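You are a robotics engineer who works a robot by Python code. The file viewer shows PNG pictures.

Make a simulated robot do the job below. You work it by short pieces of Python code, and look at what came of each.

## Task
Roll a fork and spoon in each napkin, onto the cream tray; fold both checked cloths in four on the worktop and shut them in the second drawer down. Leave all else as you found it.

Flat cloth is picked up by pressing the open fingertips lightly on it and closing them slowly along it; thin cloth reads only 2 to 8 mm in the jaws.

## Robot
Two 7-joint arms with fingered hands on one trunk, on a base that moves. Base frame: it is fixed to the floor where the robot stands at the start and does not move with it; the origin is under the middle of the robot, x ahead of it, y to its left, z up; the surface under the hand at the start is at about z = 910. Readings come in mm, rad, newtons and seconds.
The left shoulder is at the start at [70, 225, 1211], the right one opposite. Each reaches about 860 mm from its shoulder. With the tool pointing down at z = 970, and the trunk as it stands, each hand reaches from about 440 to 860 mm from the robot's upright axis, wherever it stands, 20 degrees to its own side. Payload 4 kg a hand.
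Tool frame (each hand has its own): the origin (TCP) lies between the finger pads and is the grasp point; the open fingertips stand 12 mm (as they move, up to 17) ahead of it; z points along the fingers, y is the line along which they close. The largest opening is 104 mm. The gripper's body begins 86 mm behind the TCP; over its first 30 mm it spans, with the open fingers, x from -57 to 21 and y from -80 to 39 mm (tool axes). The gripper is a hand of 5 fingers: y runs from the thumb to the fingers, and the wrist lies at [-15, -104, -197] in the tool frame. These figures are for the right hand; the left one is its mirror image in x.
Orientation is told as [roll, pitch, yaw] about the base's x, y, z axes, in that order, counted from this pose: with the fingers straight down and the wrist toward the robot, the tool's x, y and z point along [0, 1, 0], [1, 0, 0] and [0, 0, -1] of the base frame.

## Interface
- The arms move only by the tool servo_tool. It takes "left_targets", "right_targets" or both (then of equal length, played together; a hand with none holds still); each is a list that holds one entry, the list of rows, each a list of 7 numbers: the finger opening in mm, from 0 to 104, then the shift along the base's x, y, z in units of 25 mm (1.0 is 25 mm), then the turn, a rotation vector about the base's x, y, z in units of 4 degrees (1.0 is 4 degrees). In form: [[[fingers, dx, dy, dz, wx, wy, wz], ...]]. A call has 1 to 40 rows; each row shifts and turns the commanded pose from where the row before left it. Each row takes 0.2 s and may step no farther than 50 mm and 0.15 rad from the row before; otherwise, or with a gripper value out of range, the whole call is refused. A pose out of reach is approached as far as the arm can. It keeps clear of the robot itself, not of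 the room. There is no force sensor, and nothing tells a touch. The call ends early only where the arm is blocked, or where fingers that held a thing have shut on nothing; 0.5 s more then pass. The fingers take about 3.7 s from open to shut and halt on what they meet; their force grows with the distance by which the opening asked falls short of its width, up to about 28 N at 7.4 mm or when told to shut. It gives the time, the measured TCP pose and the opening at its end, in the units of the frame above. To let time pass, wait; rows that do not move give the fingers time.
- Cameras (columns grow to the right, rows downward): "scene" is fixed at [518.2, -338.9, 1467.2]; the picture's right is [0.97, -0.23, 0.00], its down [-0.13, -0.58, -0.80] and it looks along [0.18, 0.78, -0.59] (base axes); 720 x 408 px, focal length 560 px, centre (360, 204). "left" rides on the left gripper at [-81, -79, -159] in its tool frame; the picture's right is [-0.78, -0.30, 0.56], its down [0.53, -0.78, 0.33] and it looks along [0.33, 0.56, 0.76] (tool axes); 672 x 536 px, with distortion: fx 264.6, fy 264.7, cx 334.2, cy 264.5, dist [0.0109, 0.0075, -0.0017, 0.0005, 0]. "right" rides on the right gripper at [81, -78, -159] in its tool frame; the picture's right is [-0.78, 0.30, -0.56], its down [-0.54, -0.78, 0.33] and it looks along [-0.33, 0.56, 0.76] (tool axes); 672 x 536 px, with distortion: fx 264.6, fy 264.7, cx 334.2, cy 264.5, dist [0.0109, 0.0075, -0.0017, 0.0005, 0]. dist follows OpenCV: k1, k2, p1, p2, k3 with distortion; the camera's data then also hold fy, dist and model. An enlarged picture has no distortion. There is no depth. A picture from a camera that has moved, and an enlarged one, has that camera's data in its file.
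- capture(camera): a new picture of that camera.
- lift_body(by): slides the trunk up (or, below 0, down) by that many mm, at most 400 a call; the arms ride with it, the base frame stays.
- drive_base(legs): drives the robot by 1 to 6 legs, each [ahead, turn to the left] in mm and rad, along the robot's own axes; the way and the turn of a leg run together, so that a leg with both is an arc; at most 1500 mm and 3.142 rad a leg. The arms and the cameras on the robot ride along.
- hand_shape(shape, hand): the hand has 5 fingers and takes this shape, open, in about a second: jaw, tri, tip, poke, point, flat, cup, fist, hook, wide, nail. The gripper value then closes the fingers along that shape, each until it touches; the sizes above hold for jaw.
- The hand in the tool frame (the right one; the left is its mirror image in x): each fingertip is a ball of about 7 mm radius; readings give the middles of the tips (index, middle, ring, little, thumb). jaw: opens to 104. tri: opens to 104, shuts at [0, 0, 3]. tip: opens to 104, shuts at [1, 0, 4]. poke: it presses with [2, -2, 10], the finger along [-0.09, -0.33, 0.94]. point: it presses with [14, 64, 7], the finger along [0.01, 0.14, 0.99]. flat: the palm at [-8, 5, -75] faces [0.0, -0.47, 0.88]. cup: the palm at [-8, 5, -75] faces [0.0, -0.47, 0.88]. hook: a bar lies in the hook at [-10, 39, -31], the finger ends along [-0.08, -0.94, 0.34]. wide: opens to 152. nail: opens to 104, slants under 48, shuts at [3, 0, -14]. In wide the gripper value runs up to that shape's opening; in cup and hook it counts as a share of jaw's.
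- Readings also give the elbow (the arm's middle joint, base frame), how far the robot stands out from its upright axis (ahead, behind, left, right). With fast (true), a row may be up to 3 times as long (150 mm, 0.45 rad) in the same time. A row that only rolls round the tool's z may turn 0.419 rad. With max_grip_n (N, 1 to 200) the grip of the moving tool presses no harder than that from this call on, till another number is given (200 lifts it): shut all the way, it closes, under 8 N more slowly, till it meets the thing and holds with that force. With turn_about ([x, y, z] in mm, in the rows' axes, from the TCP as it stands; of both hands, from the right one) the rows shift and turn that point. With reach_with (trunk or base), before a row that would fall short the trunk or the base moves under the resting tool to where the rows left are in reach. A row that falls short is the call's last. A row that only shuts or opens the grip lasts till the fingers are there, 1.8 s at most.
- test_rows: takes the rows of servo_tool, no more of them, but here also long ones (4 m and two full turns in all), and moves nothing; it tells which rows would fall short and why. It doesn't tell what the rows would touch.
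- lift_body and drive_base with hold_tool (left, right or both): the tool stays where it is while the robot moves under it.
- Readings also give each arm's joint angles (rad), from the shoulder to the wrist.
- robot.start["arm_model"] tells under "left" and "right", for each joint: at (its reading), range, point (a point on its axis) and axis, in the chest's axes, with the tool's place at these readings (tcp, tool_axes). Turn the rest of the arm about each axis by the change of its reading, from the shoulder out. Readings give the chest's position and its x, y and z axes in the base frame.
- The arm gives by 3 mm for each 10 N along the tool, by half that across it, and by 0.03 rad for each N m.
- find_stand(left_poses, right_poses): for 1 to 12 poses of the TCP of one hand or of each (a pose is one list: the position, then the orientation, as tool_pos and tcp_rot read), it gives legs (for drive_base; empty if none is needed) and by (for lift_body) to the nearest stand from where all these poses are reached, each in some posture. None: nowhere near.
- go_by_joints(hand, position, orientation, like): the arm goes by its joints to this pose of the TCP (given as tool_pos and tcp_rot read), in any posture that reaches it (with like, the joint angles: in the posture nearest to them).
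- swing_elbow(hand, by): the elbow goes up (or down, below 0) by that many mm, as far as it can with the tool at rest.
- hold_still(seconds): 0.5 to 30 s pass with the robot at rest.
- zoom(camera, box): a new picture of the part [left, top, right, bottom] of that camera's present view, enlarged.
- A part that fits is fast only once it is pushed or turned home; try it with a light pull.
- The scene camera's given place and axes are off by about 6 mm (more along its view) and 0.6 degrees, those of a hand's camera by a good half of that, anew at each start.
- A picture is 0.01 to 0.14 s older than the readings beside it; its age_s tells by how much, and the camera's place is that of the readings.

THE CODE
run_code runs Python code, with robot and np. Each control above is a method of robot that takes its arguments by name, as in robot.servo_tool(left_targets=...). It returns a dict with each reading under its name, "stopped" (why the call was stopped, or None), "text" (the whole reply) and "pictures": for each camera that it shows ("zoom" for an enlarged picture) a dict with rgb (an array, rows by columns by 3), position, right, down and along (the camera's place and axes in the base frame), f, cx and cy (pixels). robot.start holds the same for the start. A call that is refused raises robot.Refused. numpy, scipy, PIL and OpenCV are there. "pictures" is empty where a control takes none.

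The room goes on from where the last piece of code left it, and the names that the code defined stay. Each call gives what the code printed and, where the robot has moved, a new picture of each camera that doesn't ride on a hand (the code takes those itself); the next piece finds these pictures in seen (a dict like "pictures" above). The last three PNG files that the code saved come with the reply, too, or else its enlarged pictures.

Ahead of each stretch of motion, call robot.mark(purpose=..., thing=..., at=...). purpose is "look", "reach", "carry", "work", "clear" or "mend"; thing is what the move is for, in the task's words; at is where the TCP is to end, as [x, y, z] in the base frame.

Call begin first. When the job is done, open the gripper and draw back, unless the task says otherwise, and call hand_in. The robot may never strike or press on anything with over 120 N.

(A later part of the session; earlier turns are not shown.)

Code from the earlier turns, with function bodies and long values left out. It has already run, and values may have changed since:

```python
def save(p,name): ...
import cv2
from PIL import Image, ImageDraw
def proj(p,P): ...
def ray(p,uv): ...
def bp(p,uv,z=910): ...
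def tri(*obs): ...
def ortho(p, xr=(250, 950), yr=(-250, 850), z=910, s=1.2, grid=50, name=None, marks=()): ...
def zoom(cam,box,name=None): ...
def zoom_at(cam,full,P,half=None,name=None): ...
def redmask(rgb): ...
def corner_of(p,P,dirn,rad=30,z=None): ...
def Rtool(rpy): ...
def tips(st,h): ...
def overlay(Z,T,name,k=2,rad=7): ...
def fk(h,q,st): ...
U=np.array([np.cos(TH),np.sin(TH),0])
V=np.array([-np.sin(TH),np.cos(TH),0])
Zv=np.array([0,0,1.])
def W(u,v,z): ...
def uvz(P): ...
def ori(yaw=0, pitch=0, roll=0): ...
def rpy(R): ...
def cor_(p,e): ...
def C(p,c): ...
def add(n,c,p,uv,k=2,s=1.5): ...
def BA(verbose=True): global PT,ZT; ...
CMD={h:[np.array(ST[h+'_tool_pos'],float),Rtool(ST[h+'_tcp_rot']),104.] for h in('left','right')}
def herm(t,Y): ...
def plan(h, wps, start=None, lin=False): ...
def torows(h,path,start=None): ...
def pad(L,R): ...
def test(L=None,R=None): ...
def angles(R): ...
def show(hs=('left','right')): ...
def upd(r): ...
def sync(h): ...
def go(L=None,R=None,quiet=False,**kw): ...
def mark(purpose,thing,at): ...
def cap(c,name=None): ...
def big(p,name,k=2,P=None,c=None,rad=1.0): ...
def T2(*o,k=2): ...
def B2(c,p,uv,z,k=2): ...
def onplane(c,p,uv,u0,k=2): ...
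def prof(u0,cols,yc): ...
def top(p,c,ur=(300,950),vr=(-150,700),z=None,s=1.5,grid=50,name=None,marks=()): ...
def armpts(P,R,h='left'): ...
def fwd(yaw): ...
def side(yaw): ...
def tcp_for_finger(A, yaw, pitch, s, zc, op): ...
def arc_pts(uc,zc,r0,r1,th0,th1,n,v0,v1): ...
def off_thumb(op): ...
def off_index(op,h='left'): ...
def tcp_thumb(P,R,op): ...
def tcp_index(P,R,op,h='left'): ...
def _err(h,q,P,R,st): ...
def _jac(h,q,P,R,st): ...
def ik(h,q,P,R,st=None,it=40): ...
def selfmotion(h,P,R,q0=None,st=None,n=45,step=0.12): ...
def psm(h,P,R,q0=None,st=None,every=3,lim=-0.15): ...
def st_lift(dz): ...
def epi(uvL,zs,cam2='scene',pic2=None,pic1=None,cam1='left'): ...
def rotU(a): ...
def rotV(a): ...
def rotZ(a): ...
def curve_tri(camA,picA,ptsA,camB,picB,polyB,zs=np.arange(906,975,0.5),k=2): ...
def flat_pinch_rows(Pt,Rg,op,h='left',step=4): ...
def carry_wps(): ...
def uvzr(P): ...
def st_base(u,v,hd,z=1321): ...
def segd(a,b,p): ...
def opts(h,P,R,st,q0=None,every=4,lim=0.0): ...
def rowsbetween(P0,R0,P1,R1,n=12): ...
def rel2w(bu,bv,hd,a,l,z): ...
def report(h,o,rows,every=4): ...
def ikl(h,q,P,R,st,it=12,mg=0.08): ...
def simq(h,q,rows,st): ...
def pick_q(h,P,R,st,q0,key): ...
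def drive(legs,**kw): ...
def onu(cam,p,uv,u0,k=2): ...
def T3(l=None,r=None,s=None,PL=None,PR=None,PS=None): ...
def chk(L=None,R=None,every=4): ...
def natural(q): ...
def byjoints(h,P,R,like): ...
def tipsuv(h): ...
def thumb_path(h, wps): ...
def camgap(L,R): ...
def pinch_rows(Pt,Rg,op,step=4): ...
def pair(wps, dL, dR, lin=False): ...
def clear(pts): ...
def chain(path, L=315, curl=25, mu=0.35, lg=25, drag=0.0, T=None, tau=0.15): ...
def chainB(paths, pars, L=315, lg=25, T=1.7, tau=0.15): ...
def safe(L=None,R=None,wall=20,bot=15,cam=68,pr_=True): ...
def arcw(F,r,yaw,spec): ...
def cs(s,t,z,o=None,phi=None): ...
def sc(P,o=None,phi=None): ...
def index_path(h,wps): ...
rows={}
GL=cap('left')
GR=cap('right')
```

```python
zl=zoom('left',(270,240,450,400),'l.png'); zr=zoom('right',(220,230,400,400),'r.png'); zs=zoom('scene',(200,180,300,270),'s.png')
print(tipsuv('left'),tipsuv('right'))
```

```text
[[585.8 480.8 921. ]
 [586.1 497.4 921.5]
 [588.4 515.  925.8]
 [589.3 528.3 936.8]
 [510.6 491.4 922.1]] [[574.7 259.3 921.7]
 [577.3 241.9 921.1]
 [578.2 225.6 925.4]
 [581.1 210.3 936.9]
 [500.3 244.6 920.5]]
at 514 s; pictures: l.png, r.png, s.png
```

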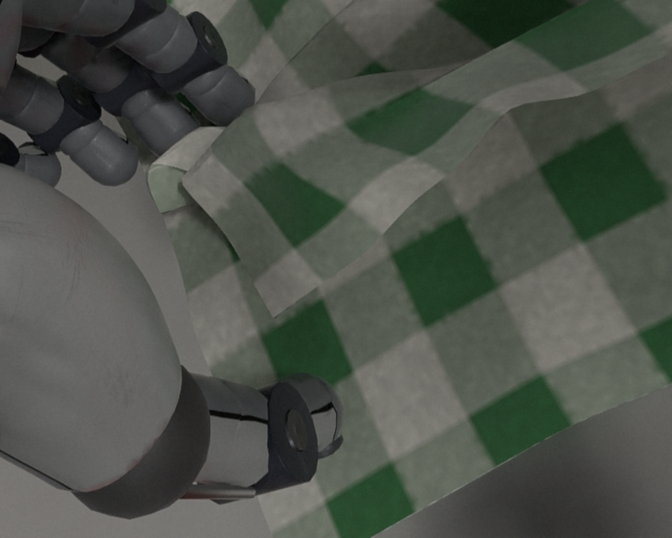

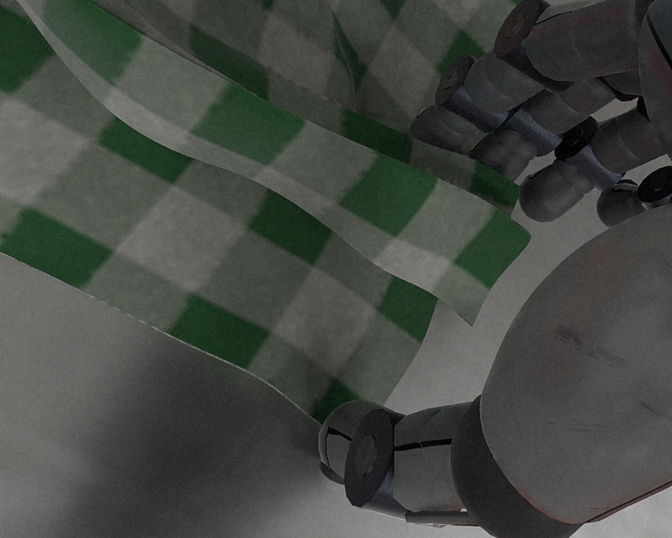

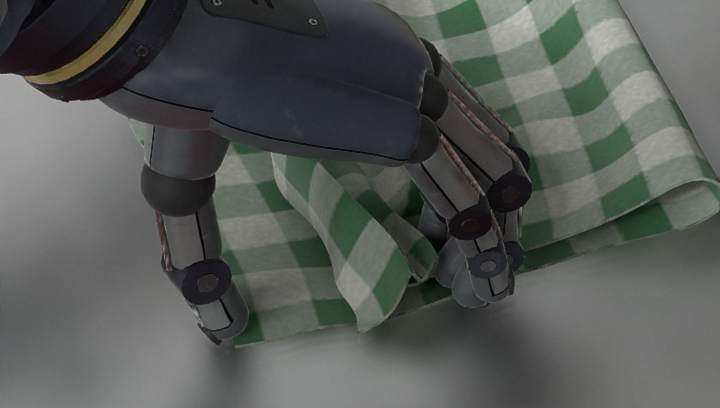

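```python
for a,b in (((472,324),(361,333)),((528,238),(408,268)),((518,188),(438,258))):
    print(T2(('right',zr,a),('scene',zs,b),k=1))
def onz(cam,p,uv,z0,k=1):
    q=C(p,cam); d=ray(q,np.array(uv)/k); t=(z0-q['position'][2])/d[2]; return uvz(q['position']+t*d)
for z0 in (916,925,935):
    print(z0,[onz('left',zl,x,z0).tolist() for x in ((275,318),(183,178),(152,170),(385,232),(445,178),(290,205))])
print(uvz(C(zl,'left')['position']),uvz(C(zr,'right')['position']))
```

```text
(array([541.5, 226.1, 916.9]), array([0.1, 0.1]))
(array([559.5, 231. , 934.7]), array([0.5, 0.5]))
(array([570.9, 236.7, 931.7]), array([0.1, 0.1]))
916 [[534.2382298183549, 492.20931408920444, 916.0], [577.9719308086502, 502.75060891791463, 916.0], [585.4698499124081, 510.6085823803795, 916.0], [537.8168898195748, 461.21272957582335, 916.0], [540.9704229072499, 444.6231545504545, 916.0], [555.2953365633679, 478.79158518973173, 916.0]]
925 [[530.5486193417854, 487.66006150559014, 925.0], [571.935592175427, 497.6357158140159, 925.0], [579.0311767527515, 505.0720344162461, 925.0], [533.9352502670802, 458.32673795550585, 925.0], [536.9195663728349, 442.6273510902379, 925.0], [550.4758124463509, 474.9623211159793, 925.0]]
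935 [[526.449052145597, 482.6053364126855, 935.0], [565.2285492496234, 491.95250125412826, 935.0], [571.8770954642443, 498.9203144560979, 935.0], [529.6223174309749, 455.1200805995975, 935.0], [532.4186146679293, 440.4097916899971, 935.0], [545.1207856496653, 470.70758325625417, 935.0]]
[ 465.5  407.4 1083.7] [ 451.8  323.4 1079.4]
at 514 s; pictures: none, as the robot has not moved
```

```python
def span_pose(h,Ti,Tt):
    # pose with the index tip at Ti and the thumb tip at Tt (uvz)
    Ti=np.array(Ti,float);Tt=np.array(Tt,float); d=Ti-Tt; sx=-6 if h=='left' else 6
    ly=np.sqrt(d@d-sx**2-1.1**2); op=ly-15
    yaw=np.degrees(np.arctan2(d[1],d[0])-np.arctan2(sx,ly)); pit=np.degrees(np.arcsin(-(d[2]+1.1)/ly))
    R=ori(yaw,pit); return tcp_thumb(W(*Tt),R,op),R,op
def span_path(h,wps):
    P,R,g=CMD[h]; y0=np.r_[uvzr(P+R@off_index(g,h)),uvzr(P+R@off_thumb(g))]
    t=[0];Y=[y0]
    for a,b,n in wps: t.append(t[-1]+n);Y.append(np.r_[a,b])
    y=herm(t,Y)(np.arange(1,t[-1]+1))
    return [span_pose(h,a[:3],a[3:]) for a in y]
P,R_,o=span_pose('left',(612,474,920),(543,480,919.5)); print(angles(R_),o,uvzr(P+R_@off_index(o,'left')))
L=span_path('left',[((596,478,936),(522,486,936),2),((614,475,934),(545,481,936),2),((614,475,920),(545,481,919.3),2),((614,475,920),(544,481,919.3),1),((614,475,920),(503,498,919.3),7)])
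R=span_path('right',[((590,259,936),(518,244,938),2),((612,258,934),(549,243,938),2),((612,258,920),(549,243,919.3),2),((612,258,920),(548,243,919.3),1),((612,258,920),(508,253,919.3),7)])
print([round(x[2]) for x in L],[round(x[2]) for x in R],angles(L[-1][1]),angles(R[-1][1]))
safe(L,R)
```

```text
[ 0.  -1.3  0. ] 53.99304312755018 [612. 474. 920.]
[60, 59, 56, 54, 54, 54, 55, 58, 65, 73, 82, 90, 96, 98] [60, 58, 53, 50, 50, 49, 50, 54, 59, 67, 75, 82, 87, 89] [-8.7 -0.9  0. ] [-0.6 -1.   0. ]
Traceback (most recent call last):
  File "code224", line 17, in <module>
    safe(L,R)
    ~~~~^^^^^
  File "code206", line 7, in safe
    assert g[0]>=bot and g[1]>=wall and g[2]>=15 and e<0.02,out
           ^^^^^^^^^^^^^^^^^^^^^^^^^^^^^^^^^^^^^^^^^^^^^^^^
AssertionError: [('left', array([506.,  19., 999.]), np.float64(0.0), np.float64(0.73), array([ 155.,  571., 1055.]))]
at 514 s; pictures: none, as the robot has not moved
```

```python
mark('mend','green checked cloth',L[-1][0])
r=robot.swing_elbow(hand='left',by=-28); upd(r); show(['left'])
safe(L,R)
go(L,R)
GS=cap('scene');GL=cap('left');GR=cap('right')
zoom('scene',(170,130,350,280),'s.png')
top(GL,'left',(450,760),(190,560),z=915,s=3,grid=50,name='a.png')
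top(GR,'right',(450,760),(190,560),z=915,s=3,grid=50,name='b.png')
print(tipsuv('left'),tipsuv('right'))
```

```text
left uvz [549.1 487.7 925.5] ypr [-2.1 -0.4 -0.2] gap 59.1 | err [-1.8 -2.3  0.7] [-0.2  0.1 -0.1] | elbow uvz [ 149.4  496.2 1022. ] q [0.28, 0.22, -0.04, 1.69, 0.28, -1.31, -0.05]
clock 514.5 base [-24.3, 180.7, 0.223] chest z 1325.3
[('left', array([504.,  82., 999.]), np.float64(0.0), np.float64(0.59), array([ 158.,  508., 1029.])), ('right', array([ 76., 367., 287.]), np.float64(0.0), np.float64(0.56), array([ 415.,  -38., 1255.]))] cam 82
left uvz [557.3 488.1 923.9] ypr [-8.4 -0.8  0.2] gap 95.9 | err [-2.1 -1.3  0.7] [0.2 0.1 0.3] | elbow uvz [ 155.7  514.5 1031. ] q [0.31, 0.28, -0.09, 1.64, 0.39, -1.27, -0.14]
right uvz [560.4 252.9 923.8] ypr [-0.4 -1.2 -0. ] gap 89.2 | err [0.  0.4 0.6] [ 0.  -0.2  0.2] | elbow uvz [ 414.6  -37.3 1258. ] q [1.38, 0.16, -1.99, 1.49, 0.67, -1.18, 1.82]
clock 517.7 base [-24.3, 180.7, 0.223] chest z 1327.1
[[611.7 473.4 920.3]
 [614.6 490.4 920.7]
 [617.2 507.1 924.8]
 [617.3 522.4 942.7]
 [500.3 496.4 920.9]] [[610.2 258.  921. ]
 [608.9 241.3 920.4]
 [607.6 224.8 923.3]
 [606.5 210.  938.7]
 [508.1 253.8 919.3]]
at 518 s; pictures: scene, s.png, a.png, b.png
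```

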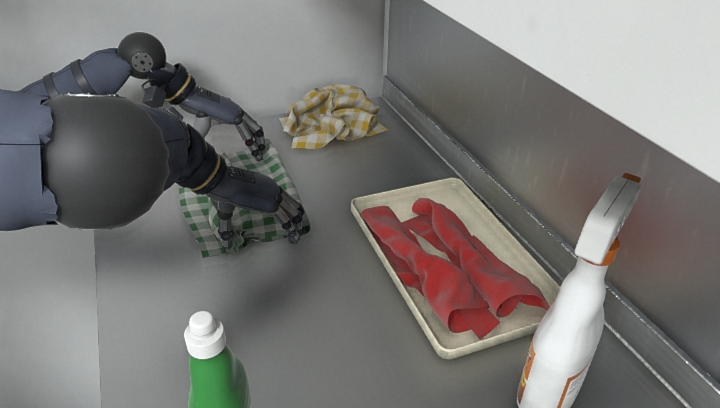

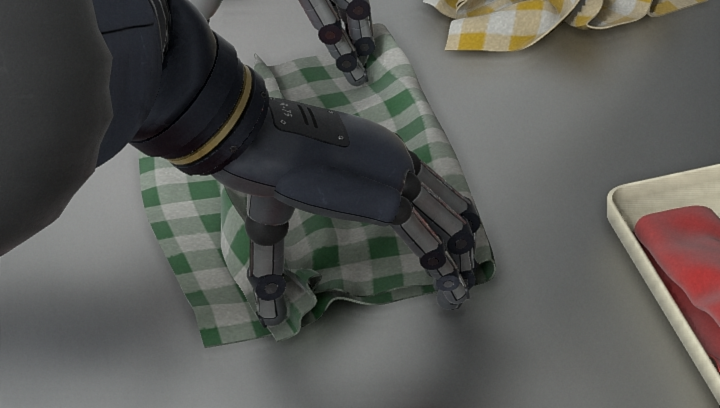

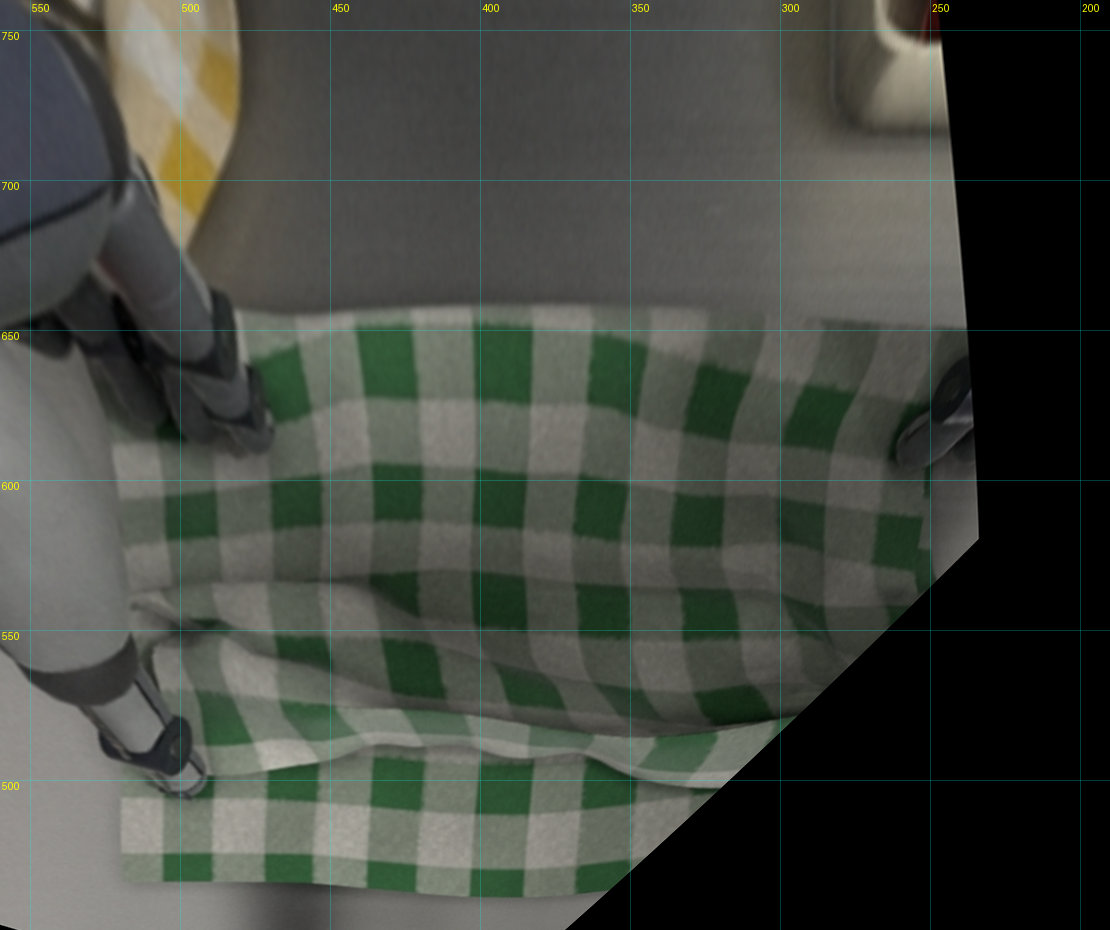

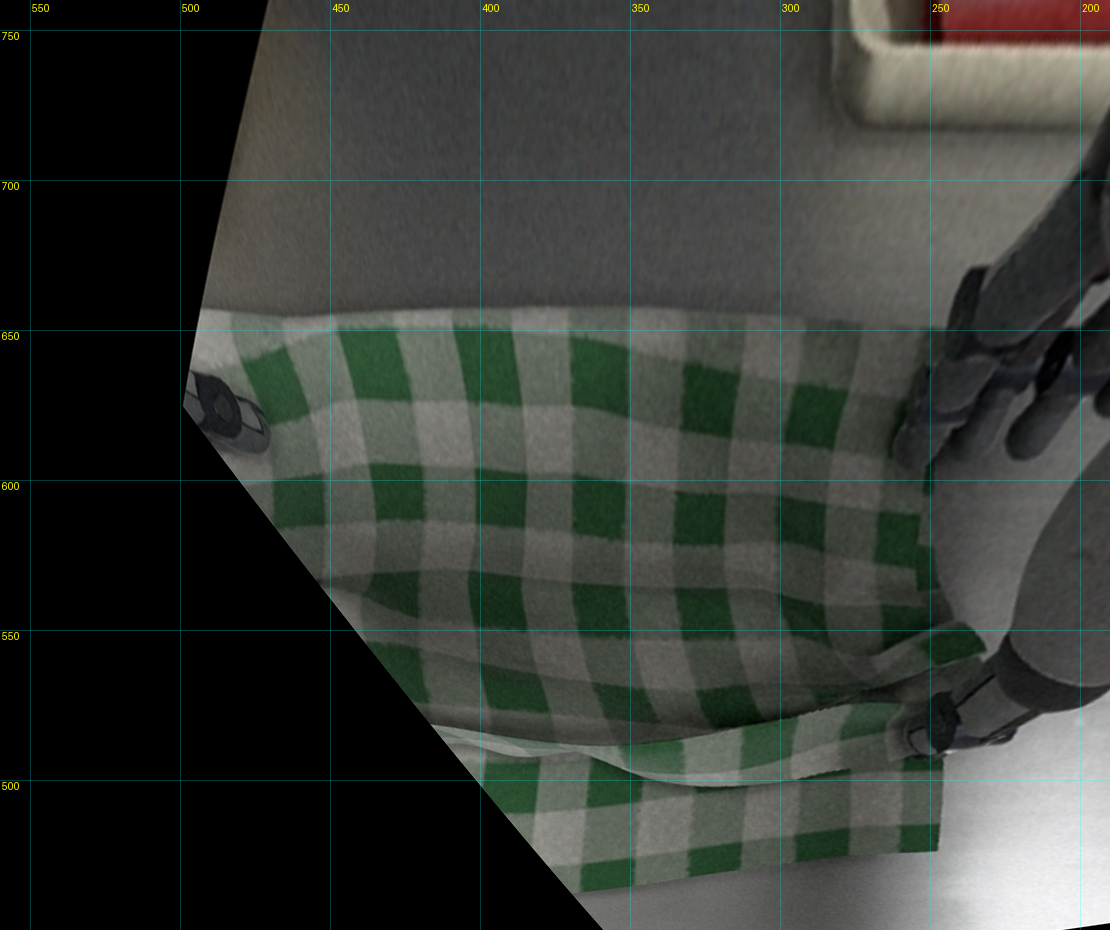

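```python
zl=zoom('left',(280,250,460,410),'l.png'); zr=zoom('right',(220,240,400,410),'r.png'); zs=zoom('scene',(185,185,285,275),'s.png')
```

```text
at 518 s; pictures: l.png, r.png, s.png
```

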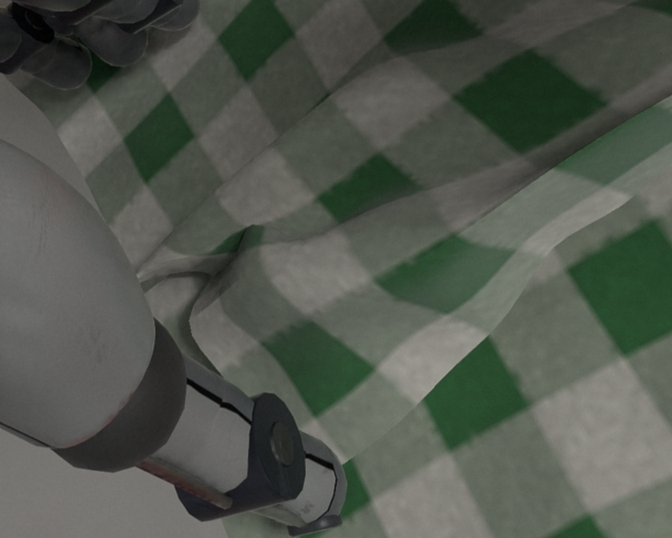

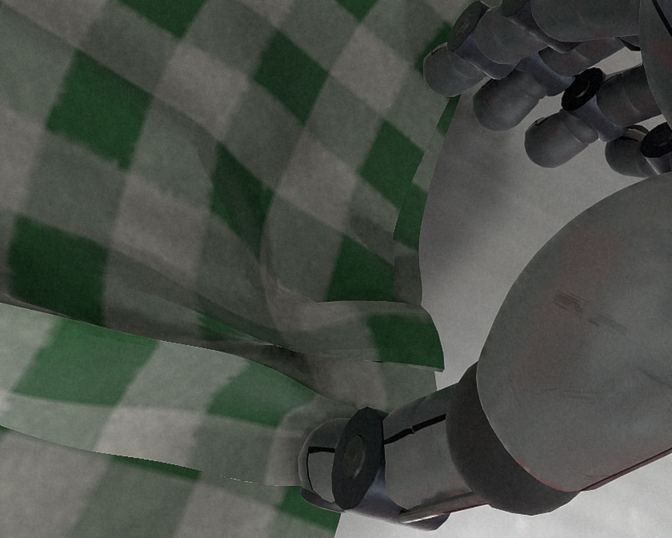

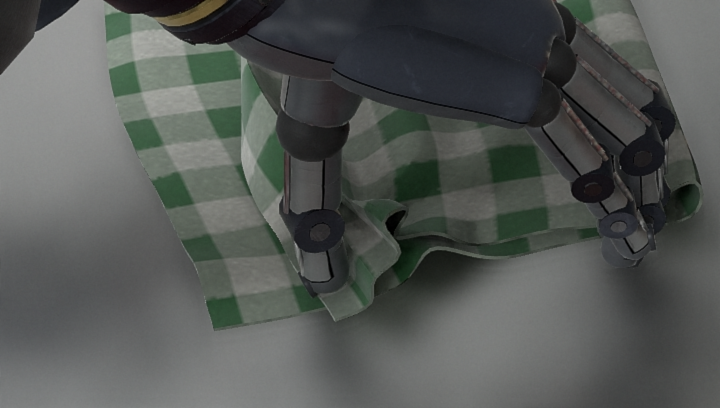

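```python
L=span_path('left',[((606,477,932),(506,493,933),2),((586,482,931),(513,488,934),4),((586,482,916.8),(513,488,919.8),2),((586,482,916.8),(512,488,919.8),1),((586,482,916.8),(470,502,919.6),10)])
R=span_path('right',[((602,263,931),(508,253,920.3),2),((580,272,931),(508,253,920.3),4),((580,272,916.8),(508,253,919.8),2),((580,272,916.8),(508,253,919.8),1),((580,272,916.8),(470,256,919.6),10)])
print([round(x[2]) for x in L],[round(x[2]) for x in R],angles(L[-1][1]),angles(R[-1][1]),angles(R[8][1]))
safe(L,R)
mark('mend','green checked cloth',L[-1][0])
go(L,R)
GS=cap('scene');GL=cap('left');GR=cap('right')
zoom('scene',(150,130,330,280),'s.png')
top(GL,'left',(420,730),(190,560),z=915,s=3,grid=50,name='a.png')
top(GR,'right',(420,730),(190,560),z=915,s=3,grid=50,name='b.png')
print(tipsuv('left'),tipsuv('right'))
```

```text
[94, 86, 78, 69, 61, 58, 58, 58, 59, 61, 65, 70, 76, 82, 89, 94, 98, 101, 103] [86, 80, 74, 67, 62, 60, 59, 59, 59, 60, 63, 67, 72, 78, 83, 88, 92, 95, 96] [-6.9  0.8 -0. ] [ 5.2  0.9 -0. ] [10.2  1.5  0. ]
[('left', array([513.,  71., 999.]), np.float64(0.0), np.float64(0.64), array([ 134.,  519., 1026.])), ('right', array([ 78., 369., 290.]), np.float64(0.0), np.float64(0.5), array([ 416.,  -38., 1265.]))] cam 82
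left uvz [527.9 493.2 923.5] ypr [-6.5  0.5  0.1] gap 97.8 | err [-1.  -1.7  1.8] [ 0.1 -0.3  0.3] | elbow uvz [ 132.   518.5 1025. ] q [0.24, 0.3, -0.06, 1.74, 0.39, -1.31, -0.09]
right uvz [527.2 261.3 923.7] ypr [5.7 0.2 0. ] gap 96.6 | err [1.4 0.2 2. ] [ 0.2 -0.7  0.5] | elbow uvz [ 415.1  -42.4 1258. ] q [1.38, 0.18, -1.99, 1.59, 0.65, -1.18, 1.8]
clock 522.6 base [-24.3, 180.7, 0.223] chest z 1327.1
[[584.3 481.  920.1]
 [590.1 497.9 919. ]
 [589.7 514.6 923. ]
 [585.9 527.7 940. ]
 [469.9 499.5 922. ]] [[581.3 272.3 919.3]
 [586.2 255.5 919.7]
 [584.9 239.1 922.3]
 [582.5 223.5 939.8]
 [472.8 256.1 920.3]]
at 523 s; pictures: scene, s.png, a.png, b.png
```

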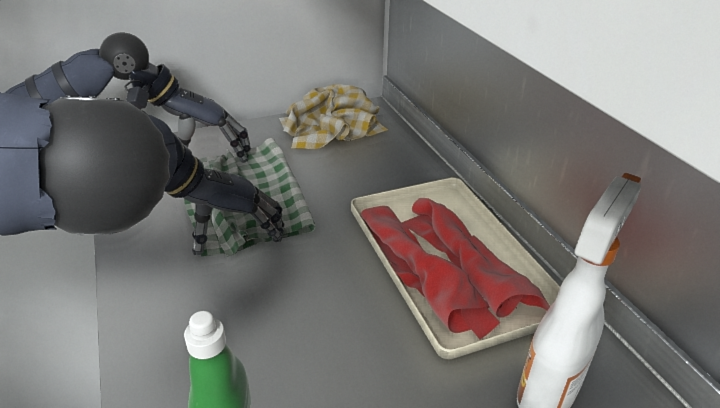

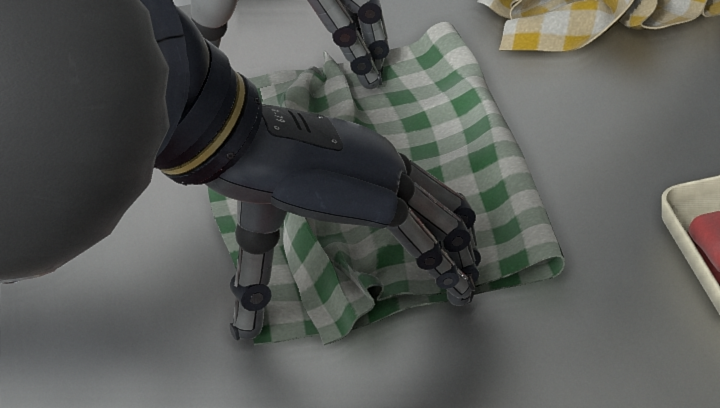

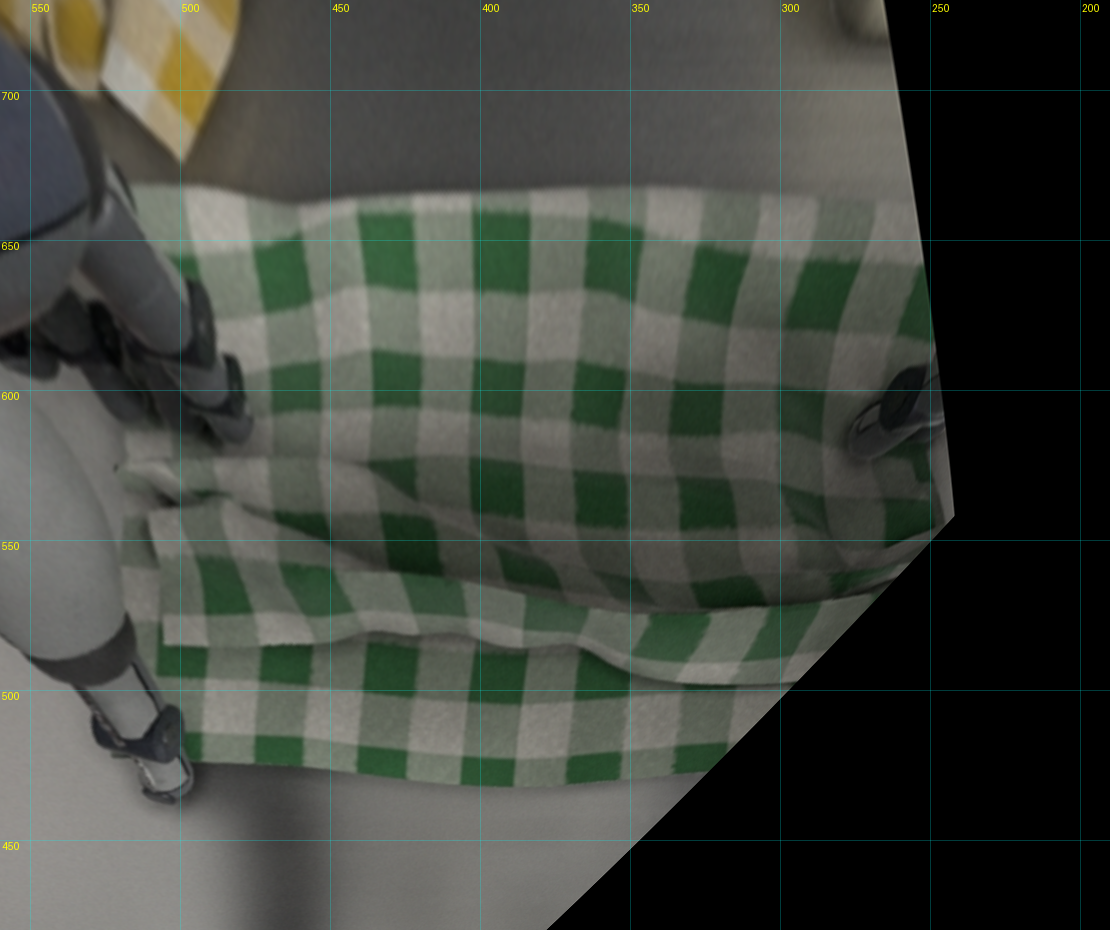

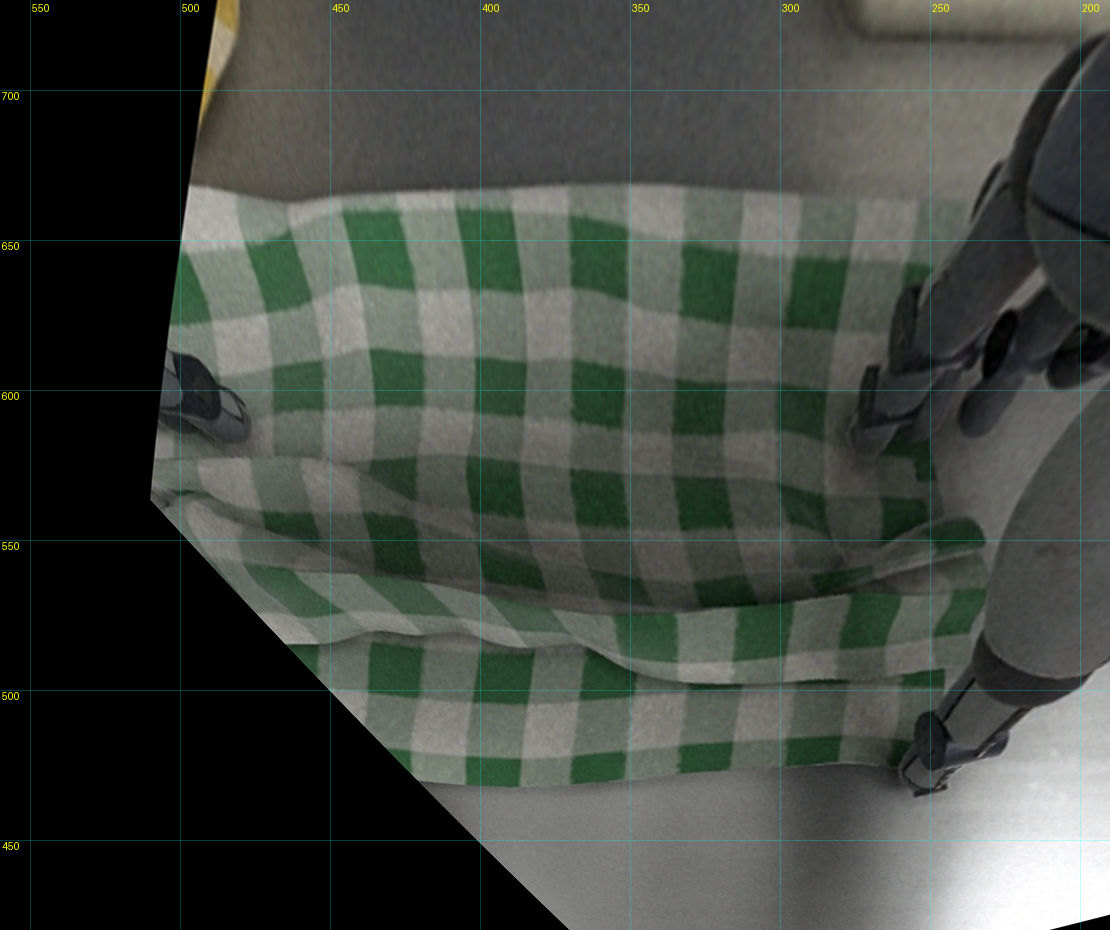

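```python
from scipy import ndimage as ndi
def topa(p,c,ur,vr,z,s):
    q=C(p,c);Wd=int((vr[1]-vr[0])*s);H=int((ur[1]-ur[0])*s)
    Vv,Uu=np.meshgrid(vr[1]-(np.arange(Wd)+.5)/s,ur[1]-(np.arange(H)+.5)/s)
    uv=proj(q,Uu[...,None]*U+Vv[...,None]*V+z*Zv)-.5; uv=np.nan_to_num(uv,nan=-10).astype(np.float32)
    return cv2.remap(p['rgb'],uv[...,0],uv[...,1],cv2.INTER_LINEAR).astype(np.float32)
def sweep(views,ur,vr,zs=np.arange(908,950,1.0),s=1.5,win=5,name='h.png',zlim=(910,945),k=2):
    cost=[];cols=[]
    for z in zs:
        A=[topa(p,c,ur,vr,z,s) for c,p in views]
        F=[]
        for a in A:
            g=np.log(a[...,0]+8)+0.5*np.log(a[...,2]+8); g=g-ndi.gaussian_filter(g,7*s); F.append(g)
        c=0;n=0
        for i in range(len(F)):
            for j in range(i+1,len(F)):
                w=lambda x:ndi.gaussian_filter(x,win*s/1.5)
                c=c+w(F[i]*F[j])/np.sqrt(w(F[i]**2)*w(F[j]**2)+1e-5);n+=1
        cost.append(c/n);cols.append(A[0])
    cost=np.array(cost);i=cost.argmax(0);Z=np.array(zs)[i];Q=cost.max(0)
    rgb=np.take_along_axis(np.array(cols),i[None,...,None],0)[0].astype(np.uint8)
    hm=cv2.applyColorMap(np.clip((Z-zlim[0])/(zlim[1]-zlim[0])*255,0,255).astype(np.uint8),cv2.COLORMAP_TURBO)[...,::-1].copy();hm[Q<0.6]=0
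    I=Image.fromarray(np.vstack([rgb,hm]));I=I.resize((I.width*k,I.height*k));D=ImageDraw.Draw(I,'RGBA');H=rgb.shape[0]*k
    for o in (0,H):
        for x in range(int(np.ceil(ur[0]/25))*25,int(ur[1]),25):
            y=(ur[1]-x)*s*k+o;D.line([(0,y),(I.width,y)],fill=(255,255,255,50));D.text((2,y),str(x),fill=(255,255,0))
        for x in range(int(np.ceil(vr[0]/50))*50,int(vr[1]),50):
            y=(vr[1]-x)*s*k;D.line([(y,o),(y,o+H)],fill=(255,255,255,50));D.text((y+2,o+2),str(x),fill=(255,255,0))
    I.save(name)
    return lambda u,v:(Z[int((ur[1]-u)*s),int((vr[1]-v)*s)],round(float(Q[int((ur[1]-u)*s),int((vr[1]-v)*s)]),2))
hz=sweep([('left',GL),('right',GR)],(460,620),(220,540),win=3.5)
for v in (280,300,320,340,380,420,450,470):
    print(v,[int(hz(u,v)[0]) if hz(u,v)[1]>0.6 else 0 for u in range(495,580,5)])
```

```text
280 [0, 913, 939, 931, 939, 926, 0, 910, 918, 916, 925, 924, 934, 925, 919, 915, 914]
300 [0, 908, 919, 912, 910, 910, 928, 920, 916, 918, 917, 918, 918, 918, 916, 916, 915]
320 [0, 910, 908, 908, 932, 930, 926, 921, 914, 916, 912, 917, 918, 918, 918, 917, 914]
340 [911, 911, 910, 919, 924, 919, 948, 942, 923, 914, 912, 914, 914, 917, 917, 917, 915]
380 [911, 911, 910, 911, 911, 910, 926, 925, 924, 922, 919, 915, 914, 915, 917, 917, 917]
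420 [912, 911, 912, 912, 912, 913, 910, 931, 927, 927, 926, 925, 949, 948, 916, 915, 915]
450 [0, 908, 908, 911, 926, 913, 918, 937, 933, 936, 924, 923, 923, 924, 925, 911, 908]
470 [0, 925, 917, 911, 909, 908, 908, 908, 935, 934, 917, 944, 937, 926, 926, 924, 0]
at 523 s; pictures: h.png
```

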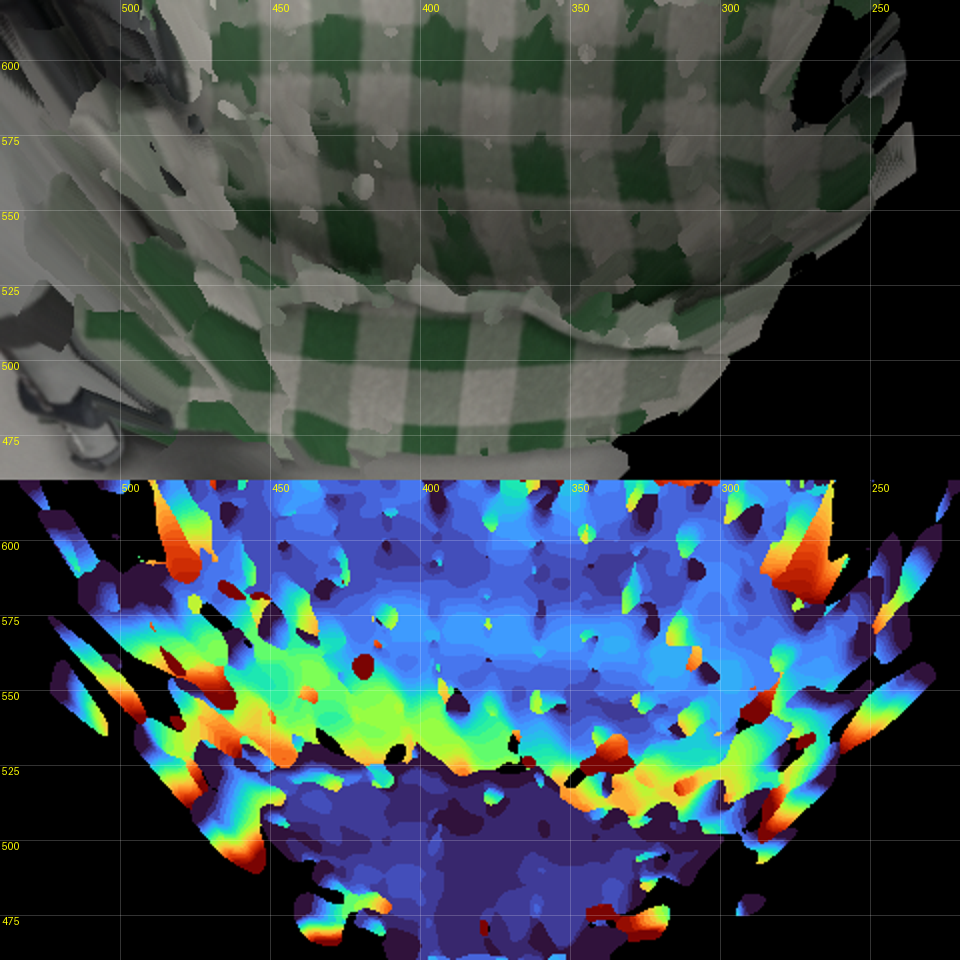

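```python
RL=ori(-17,0); RR=ori(14,0)
cL=W(540,464,928.5); cR=W(518,290,928.5)
L=plan('left',[(CMD['left'][0]+Zv*18,None,92,2),(cL+Zv*20,RL,38,9),(cL,RL,26,3),(cL,RL,14,2),(cL,RL,0,2),(cL+Zv*1,RL,0,1)])
R=plan('right',[(CMD['right'][0]+Zv*18,None,91,2),(cR+Zv*20,RR,38,9),(cR,RR,26,3),(cR,RR,14,2),(cR,RR,0,2),(cR+Zv*1,RR,0,1)])
safe(L,R)
print(camgap(L,R))
```

```text
Traceback (most recent call last):
  File "code229", line 5, in <module>
    safe(L,R)
    ~~~~^^^^^
  File "code206", line 9, in safe
    cg=camgap(a or [CMD['left']]*n,b or [CMD['right']]*n); assert cg>=cam,cg
                                                                  ^^^^^^^
AssertionError: 62.57215064927913
at 523 s; pictures: none, as the robot has not moved
```

```python
RL=ori(-20,0); RR=ori(18,0)
cL=W(541,467,928.5); cR=W(518,287,928.5)
L=plan('left',[(CMD['left'][0]+Zv*18,None,92,2),(cL+Zv*20,RL,38,9),(cL,RL,26,3),(cL,RL,14,2),(cL,RL,0,2),(cL+Zv*1,RL,0,1)])
R=plan('right',[(CMD['right'][0]+Zv*18,None,91,2),(cR+Zv*20,RR,38,9),(cR,RR,26,3),(cR,RR,14,2),(cR,RR,0,2),(cR+Zv*1,RR,0,1)])
safe(L,R)
mark('mend','green checked cloth',cL)
go(L,R,max_grip_n=8)
GS=cap('scene');GL=cap('left');GR=cap('right')
zoom('scene',(150,130,330,280),'s.png')
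zl=zoom('left',(270,220,490,400),'l.png'); zr=zoom('right',(180,220,400,400),'r.png')
```

```text
[('left', array([528.,  61., 999.]), np.float64(0.0), np.float64(0.64), array([ 152.,  526., 1034.])), ('right', array([ 80., 366., 294.]), np.float64(0.0), np.float64(0.56), array([ 416.,  -38., 1265.]))] cam 81
left uvz [539.3 465.8 930.6] ypr [-19.8  -0.2   0.3] gap 7.4 | err [-1.7 -1.2  1.1] [ 0.2 -0.3  0.2] | elbow uvz [ 150.3  527.3 1032. ] q [0.3, 0.32, -0.12, 1.69, 0.54, -1.32, -0.27]
right uvz [519.  287.5 929.9] ypr [18.2 -0.1 -0.2] gap 0.0 | err [1.  0.5 0.4] [-0.1 -0.2  0.2] | elbow uvz [ 416.6  -37.6 1264. ] q [1.41, 0.16, -2.0, 1.6, 0.65, -1.06, 1.64]
clock 529.8 base [-24.3, 180.7, 0.223] chest z 1325.3
at 530 s; pictures: scene, s.png, l.png, r.png
```

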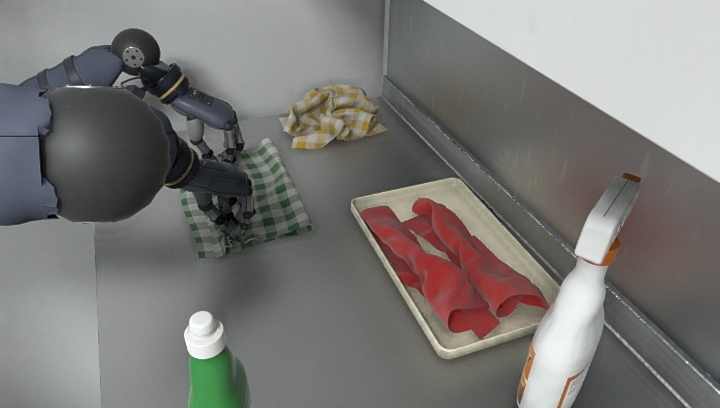

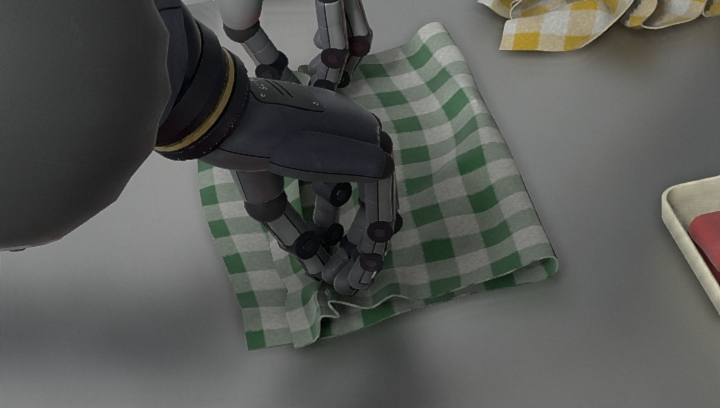

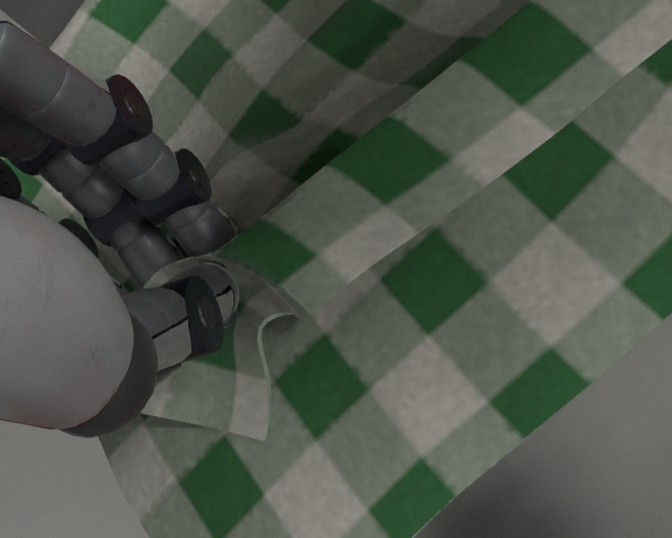

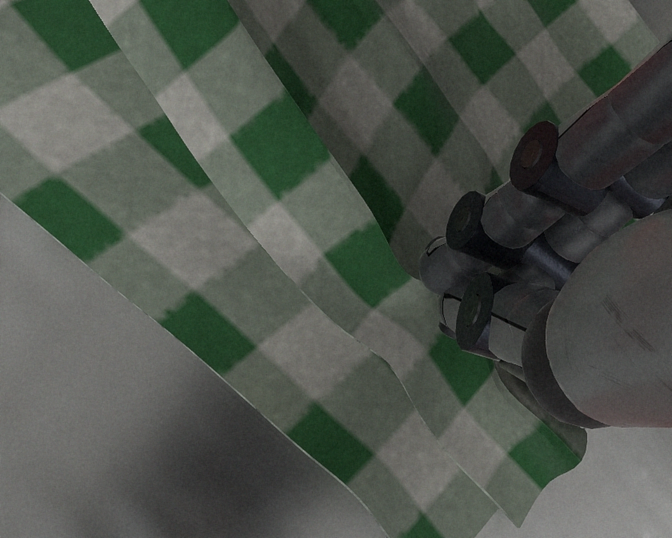

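```python
top(GL,'left',(440,690),(200,550),z=915,s=3,grid=50,name='a.png')
top(GR,'right',(440,690),(200,550),z=915,s=3,grid=50,name='b.png')
hz=sweep([('left',GL),('right',GR)],(460,620),(220,540),win=3.5)
for v in (280,300,320,340,380,420,450):
    print(v,[int(hz(u,v)[0]) if hz(u,v)[1]>0.6 else 0 for u in range(480,580,5)])
print(tipsuv('left'),tipsuv('right'))
```

```text
280 [913, 913, 913, 913, 914, 917, 916, 912, 0, 0, 0, 0, 946, 908, 943, 939, 935, 932, 0, 0]
300 [913, 912, 912, 912, 913, 914, 915, 921, 948, 948, 934, 909, 908, 0, 0, 918, 916, 913, 911, 908]
320 [912, 911, 912, 913, 913, 915, 918, 922, 923, 918, 915, 914, 914, 919, 918, 918, 910, 908, 914, 914]
340 [912, 912, 911, 913, 916, 919, 921, 924, 948, 941, 927, 922, 919, 916, 915, 919, 913, 919, 918, 915]
380 [911, 911, 911, 911, 911, 920, 917, 922, 922, 918, 916, 915, 914, 913, 913, 915, 917, 920, 917, 915]
420 [913, 912, 911, 911, 912, 913, 913, 924, 925, 929, 931, 923, 920, 920, 917, 915, 914, 914, 915, 915]
450 [913, 912, 911, 910, 911, 911, 911, 924, 921, 927, 929, 937, 932, 923, 946, 949, 948, 0, 908, 949]
[[545.4 458.4 927.4]
 [552.5 473.  927.7]
 [553.5 491.1 930.3]
 [560.1 502.8 942.6]
 [533.2 466.5 931.2]] [[519.6 295.5 925.7]
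 [523.4 277.2 926.7]
 [527.  261.6 930.1]
 [533.8 248.4 941.1]
 [516.3 284.8 928. ]]
at 530 s; pictures: a.png, b.png, h.png
```

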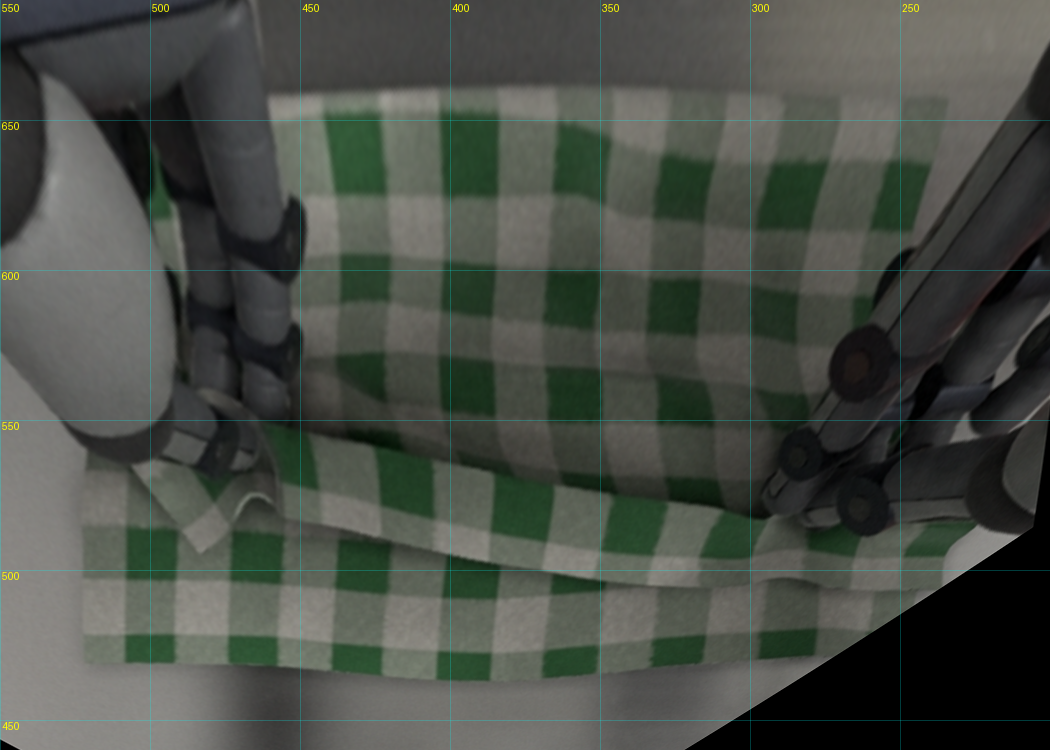

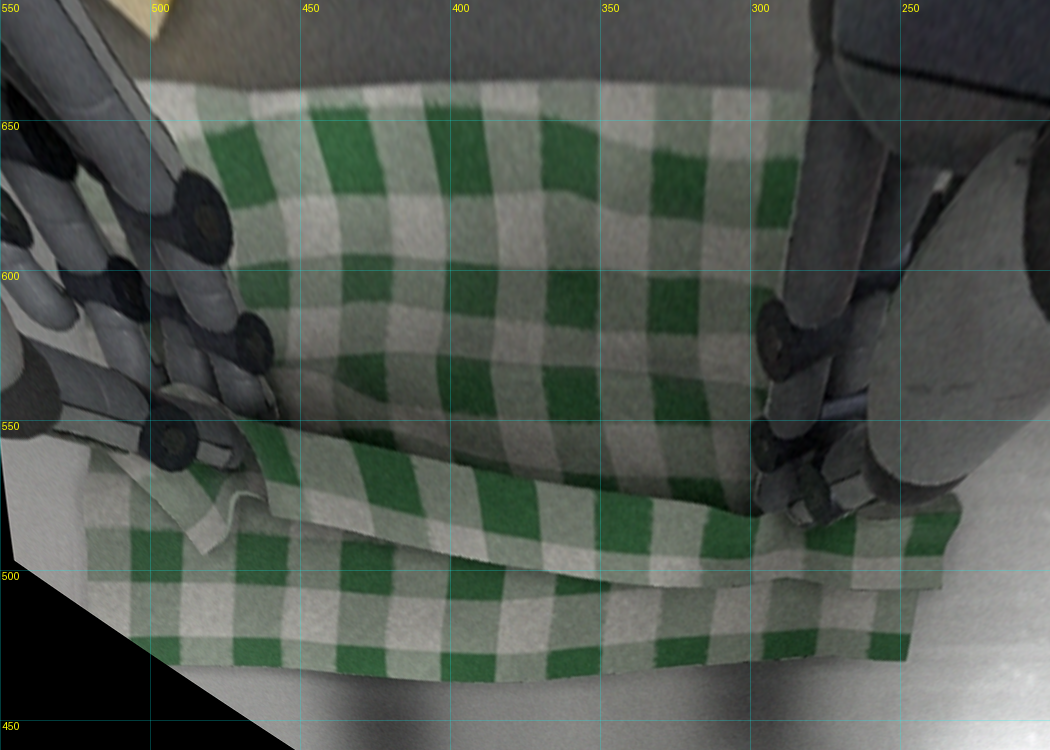

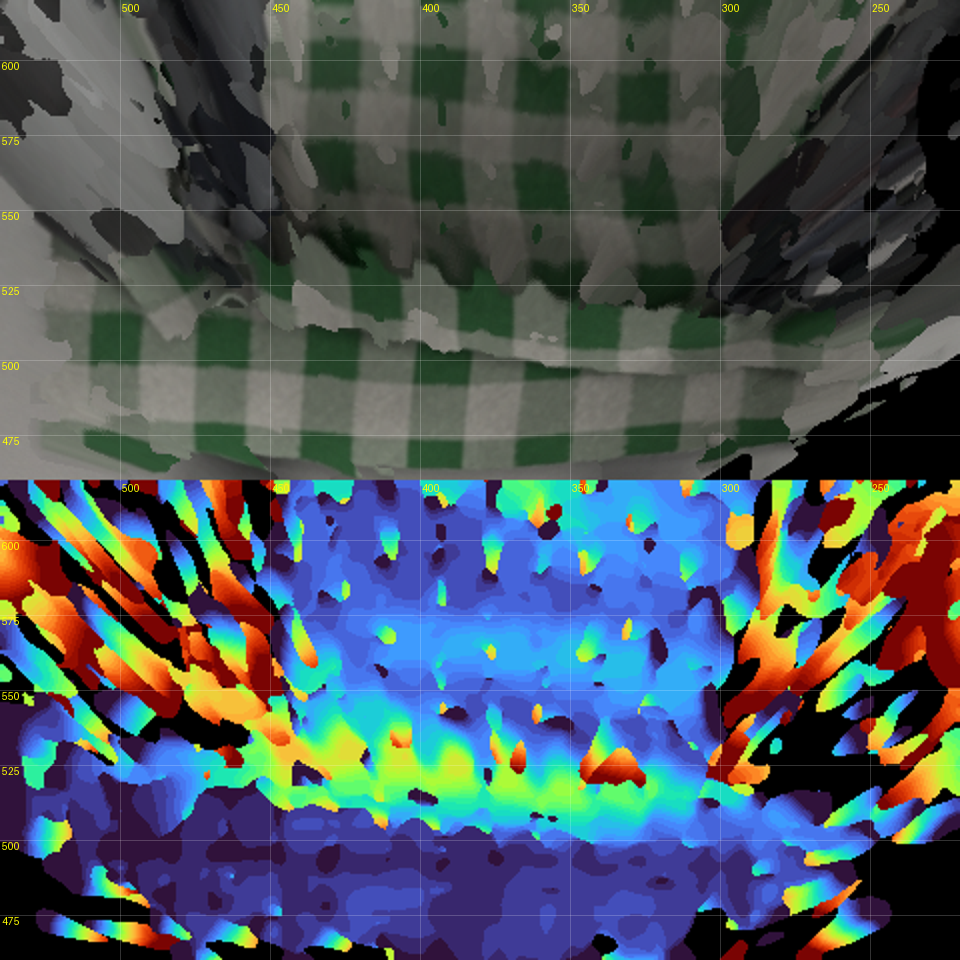

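```python
RL2=ori(-12,4)
L=plan('left',[(W(534,471,944),RL,0,2),(W(521,478,947),RL2,0,3),(W(520,478,947),RL2,14,2),(W(522,478,950),RL2,34,4),(W(524,478,962),RL2,44,2)])
R=plan('right',[(W(514,288,927.5),RR,0,2),(W(497,293,927.0),RR,0,4),(W(495,293,934),RR,8,2),(W(500,290,960),RR,30,5)])
safe(L,R)
go(L,R)
GS=cap('scene');GL=cap('left');GR=cap('right')
zoom('scene',(150,130,330,280),'s.png')
top(GL,'left',(430,690),(200,550),z=915,s=3,grid=50,name='a.png')
top(GR,'right',(430,690),(200,550),z=915,s=3,grid=50,name='b.png')
```

```text
[('left', array([527.,  57., 999.]), np.float64(0.0), np.float64(0.52), array([ 157.,  530., 1036.])), ('right', array([ 81., 359., 291.]), np.float64(0.0), np.float64(0.55), array([ 419.,  -41., 1280.]))] cam 80
left uvz [522.2 476.3 963. ] ypr [-12.2   3.8   0.2] gap 42.6 | err [-1.8 -1.7  1. ] [ 0.2 -0.2 -0.2] | elbow uvz [ 155.6  529.7 1036. ] q [0.32, 0.33, -0.11, 1.8, 0.46, -1.49, -0.1]
right uvz [500.5 290.3 960.5] ypr [18.2 -0.1 -0.1] gap 29.9 | err [0.5 0.3 0.5] [-0.1 -0.2  0.2] | elbow uvz [ 419.3  -39.9 1285. ] q [1.47, 0.17, -1.99, 1.7, 0.69, -1.13, 1.68]
clock 532.9 base [-24.3, 180.7, 0.223] chest z 1326.1
at 533 s; pictures: scene, s.png, a.png, b.png
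```

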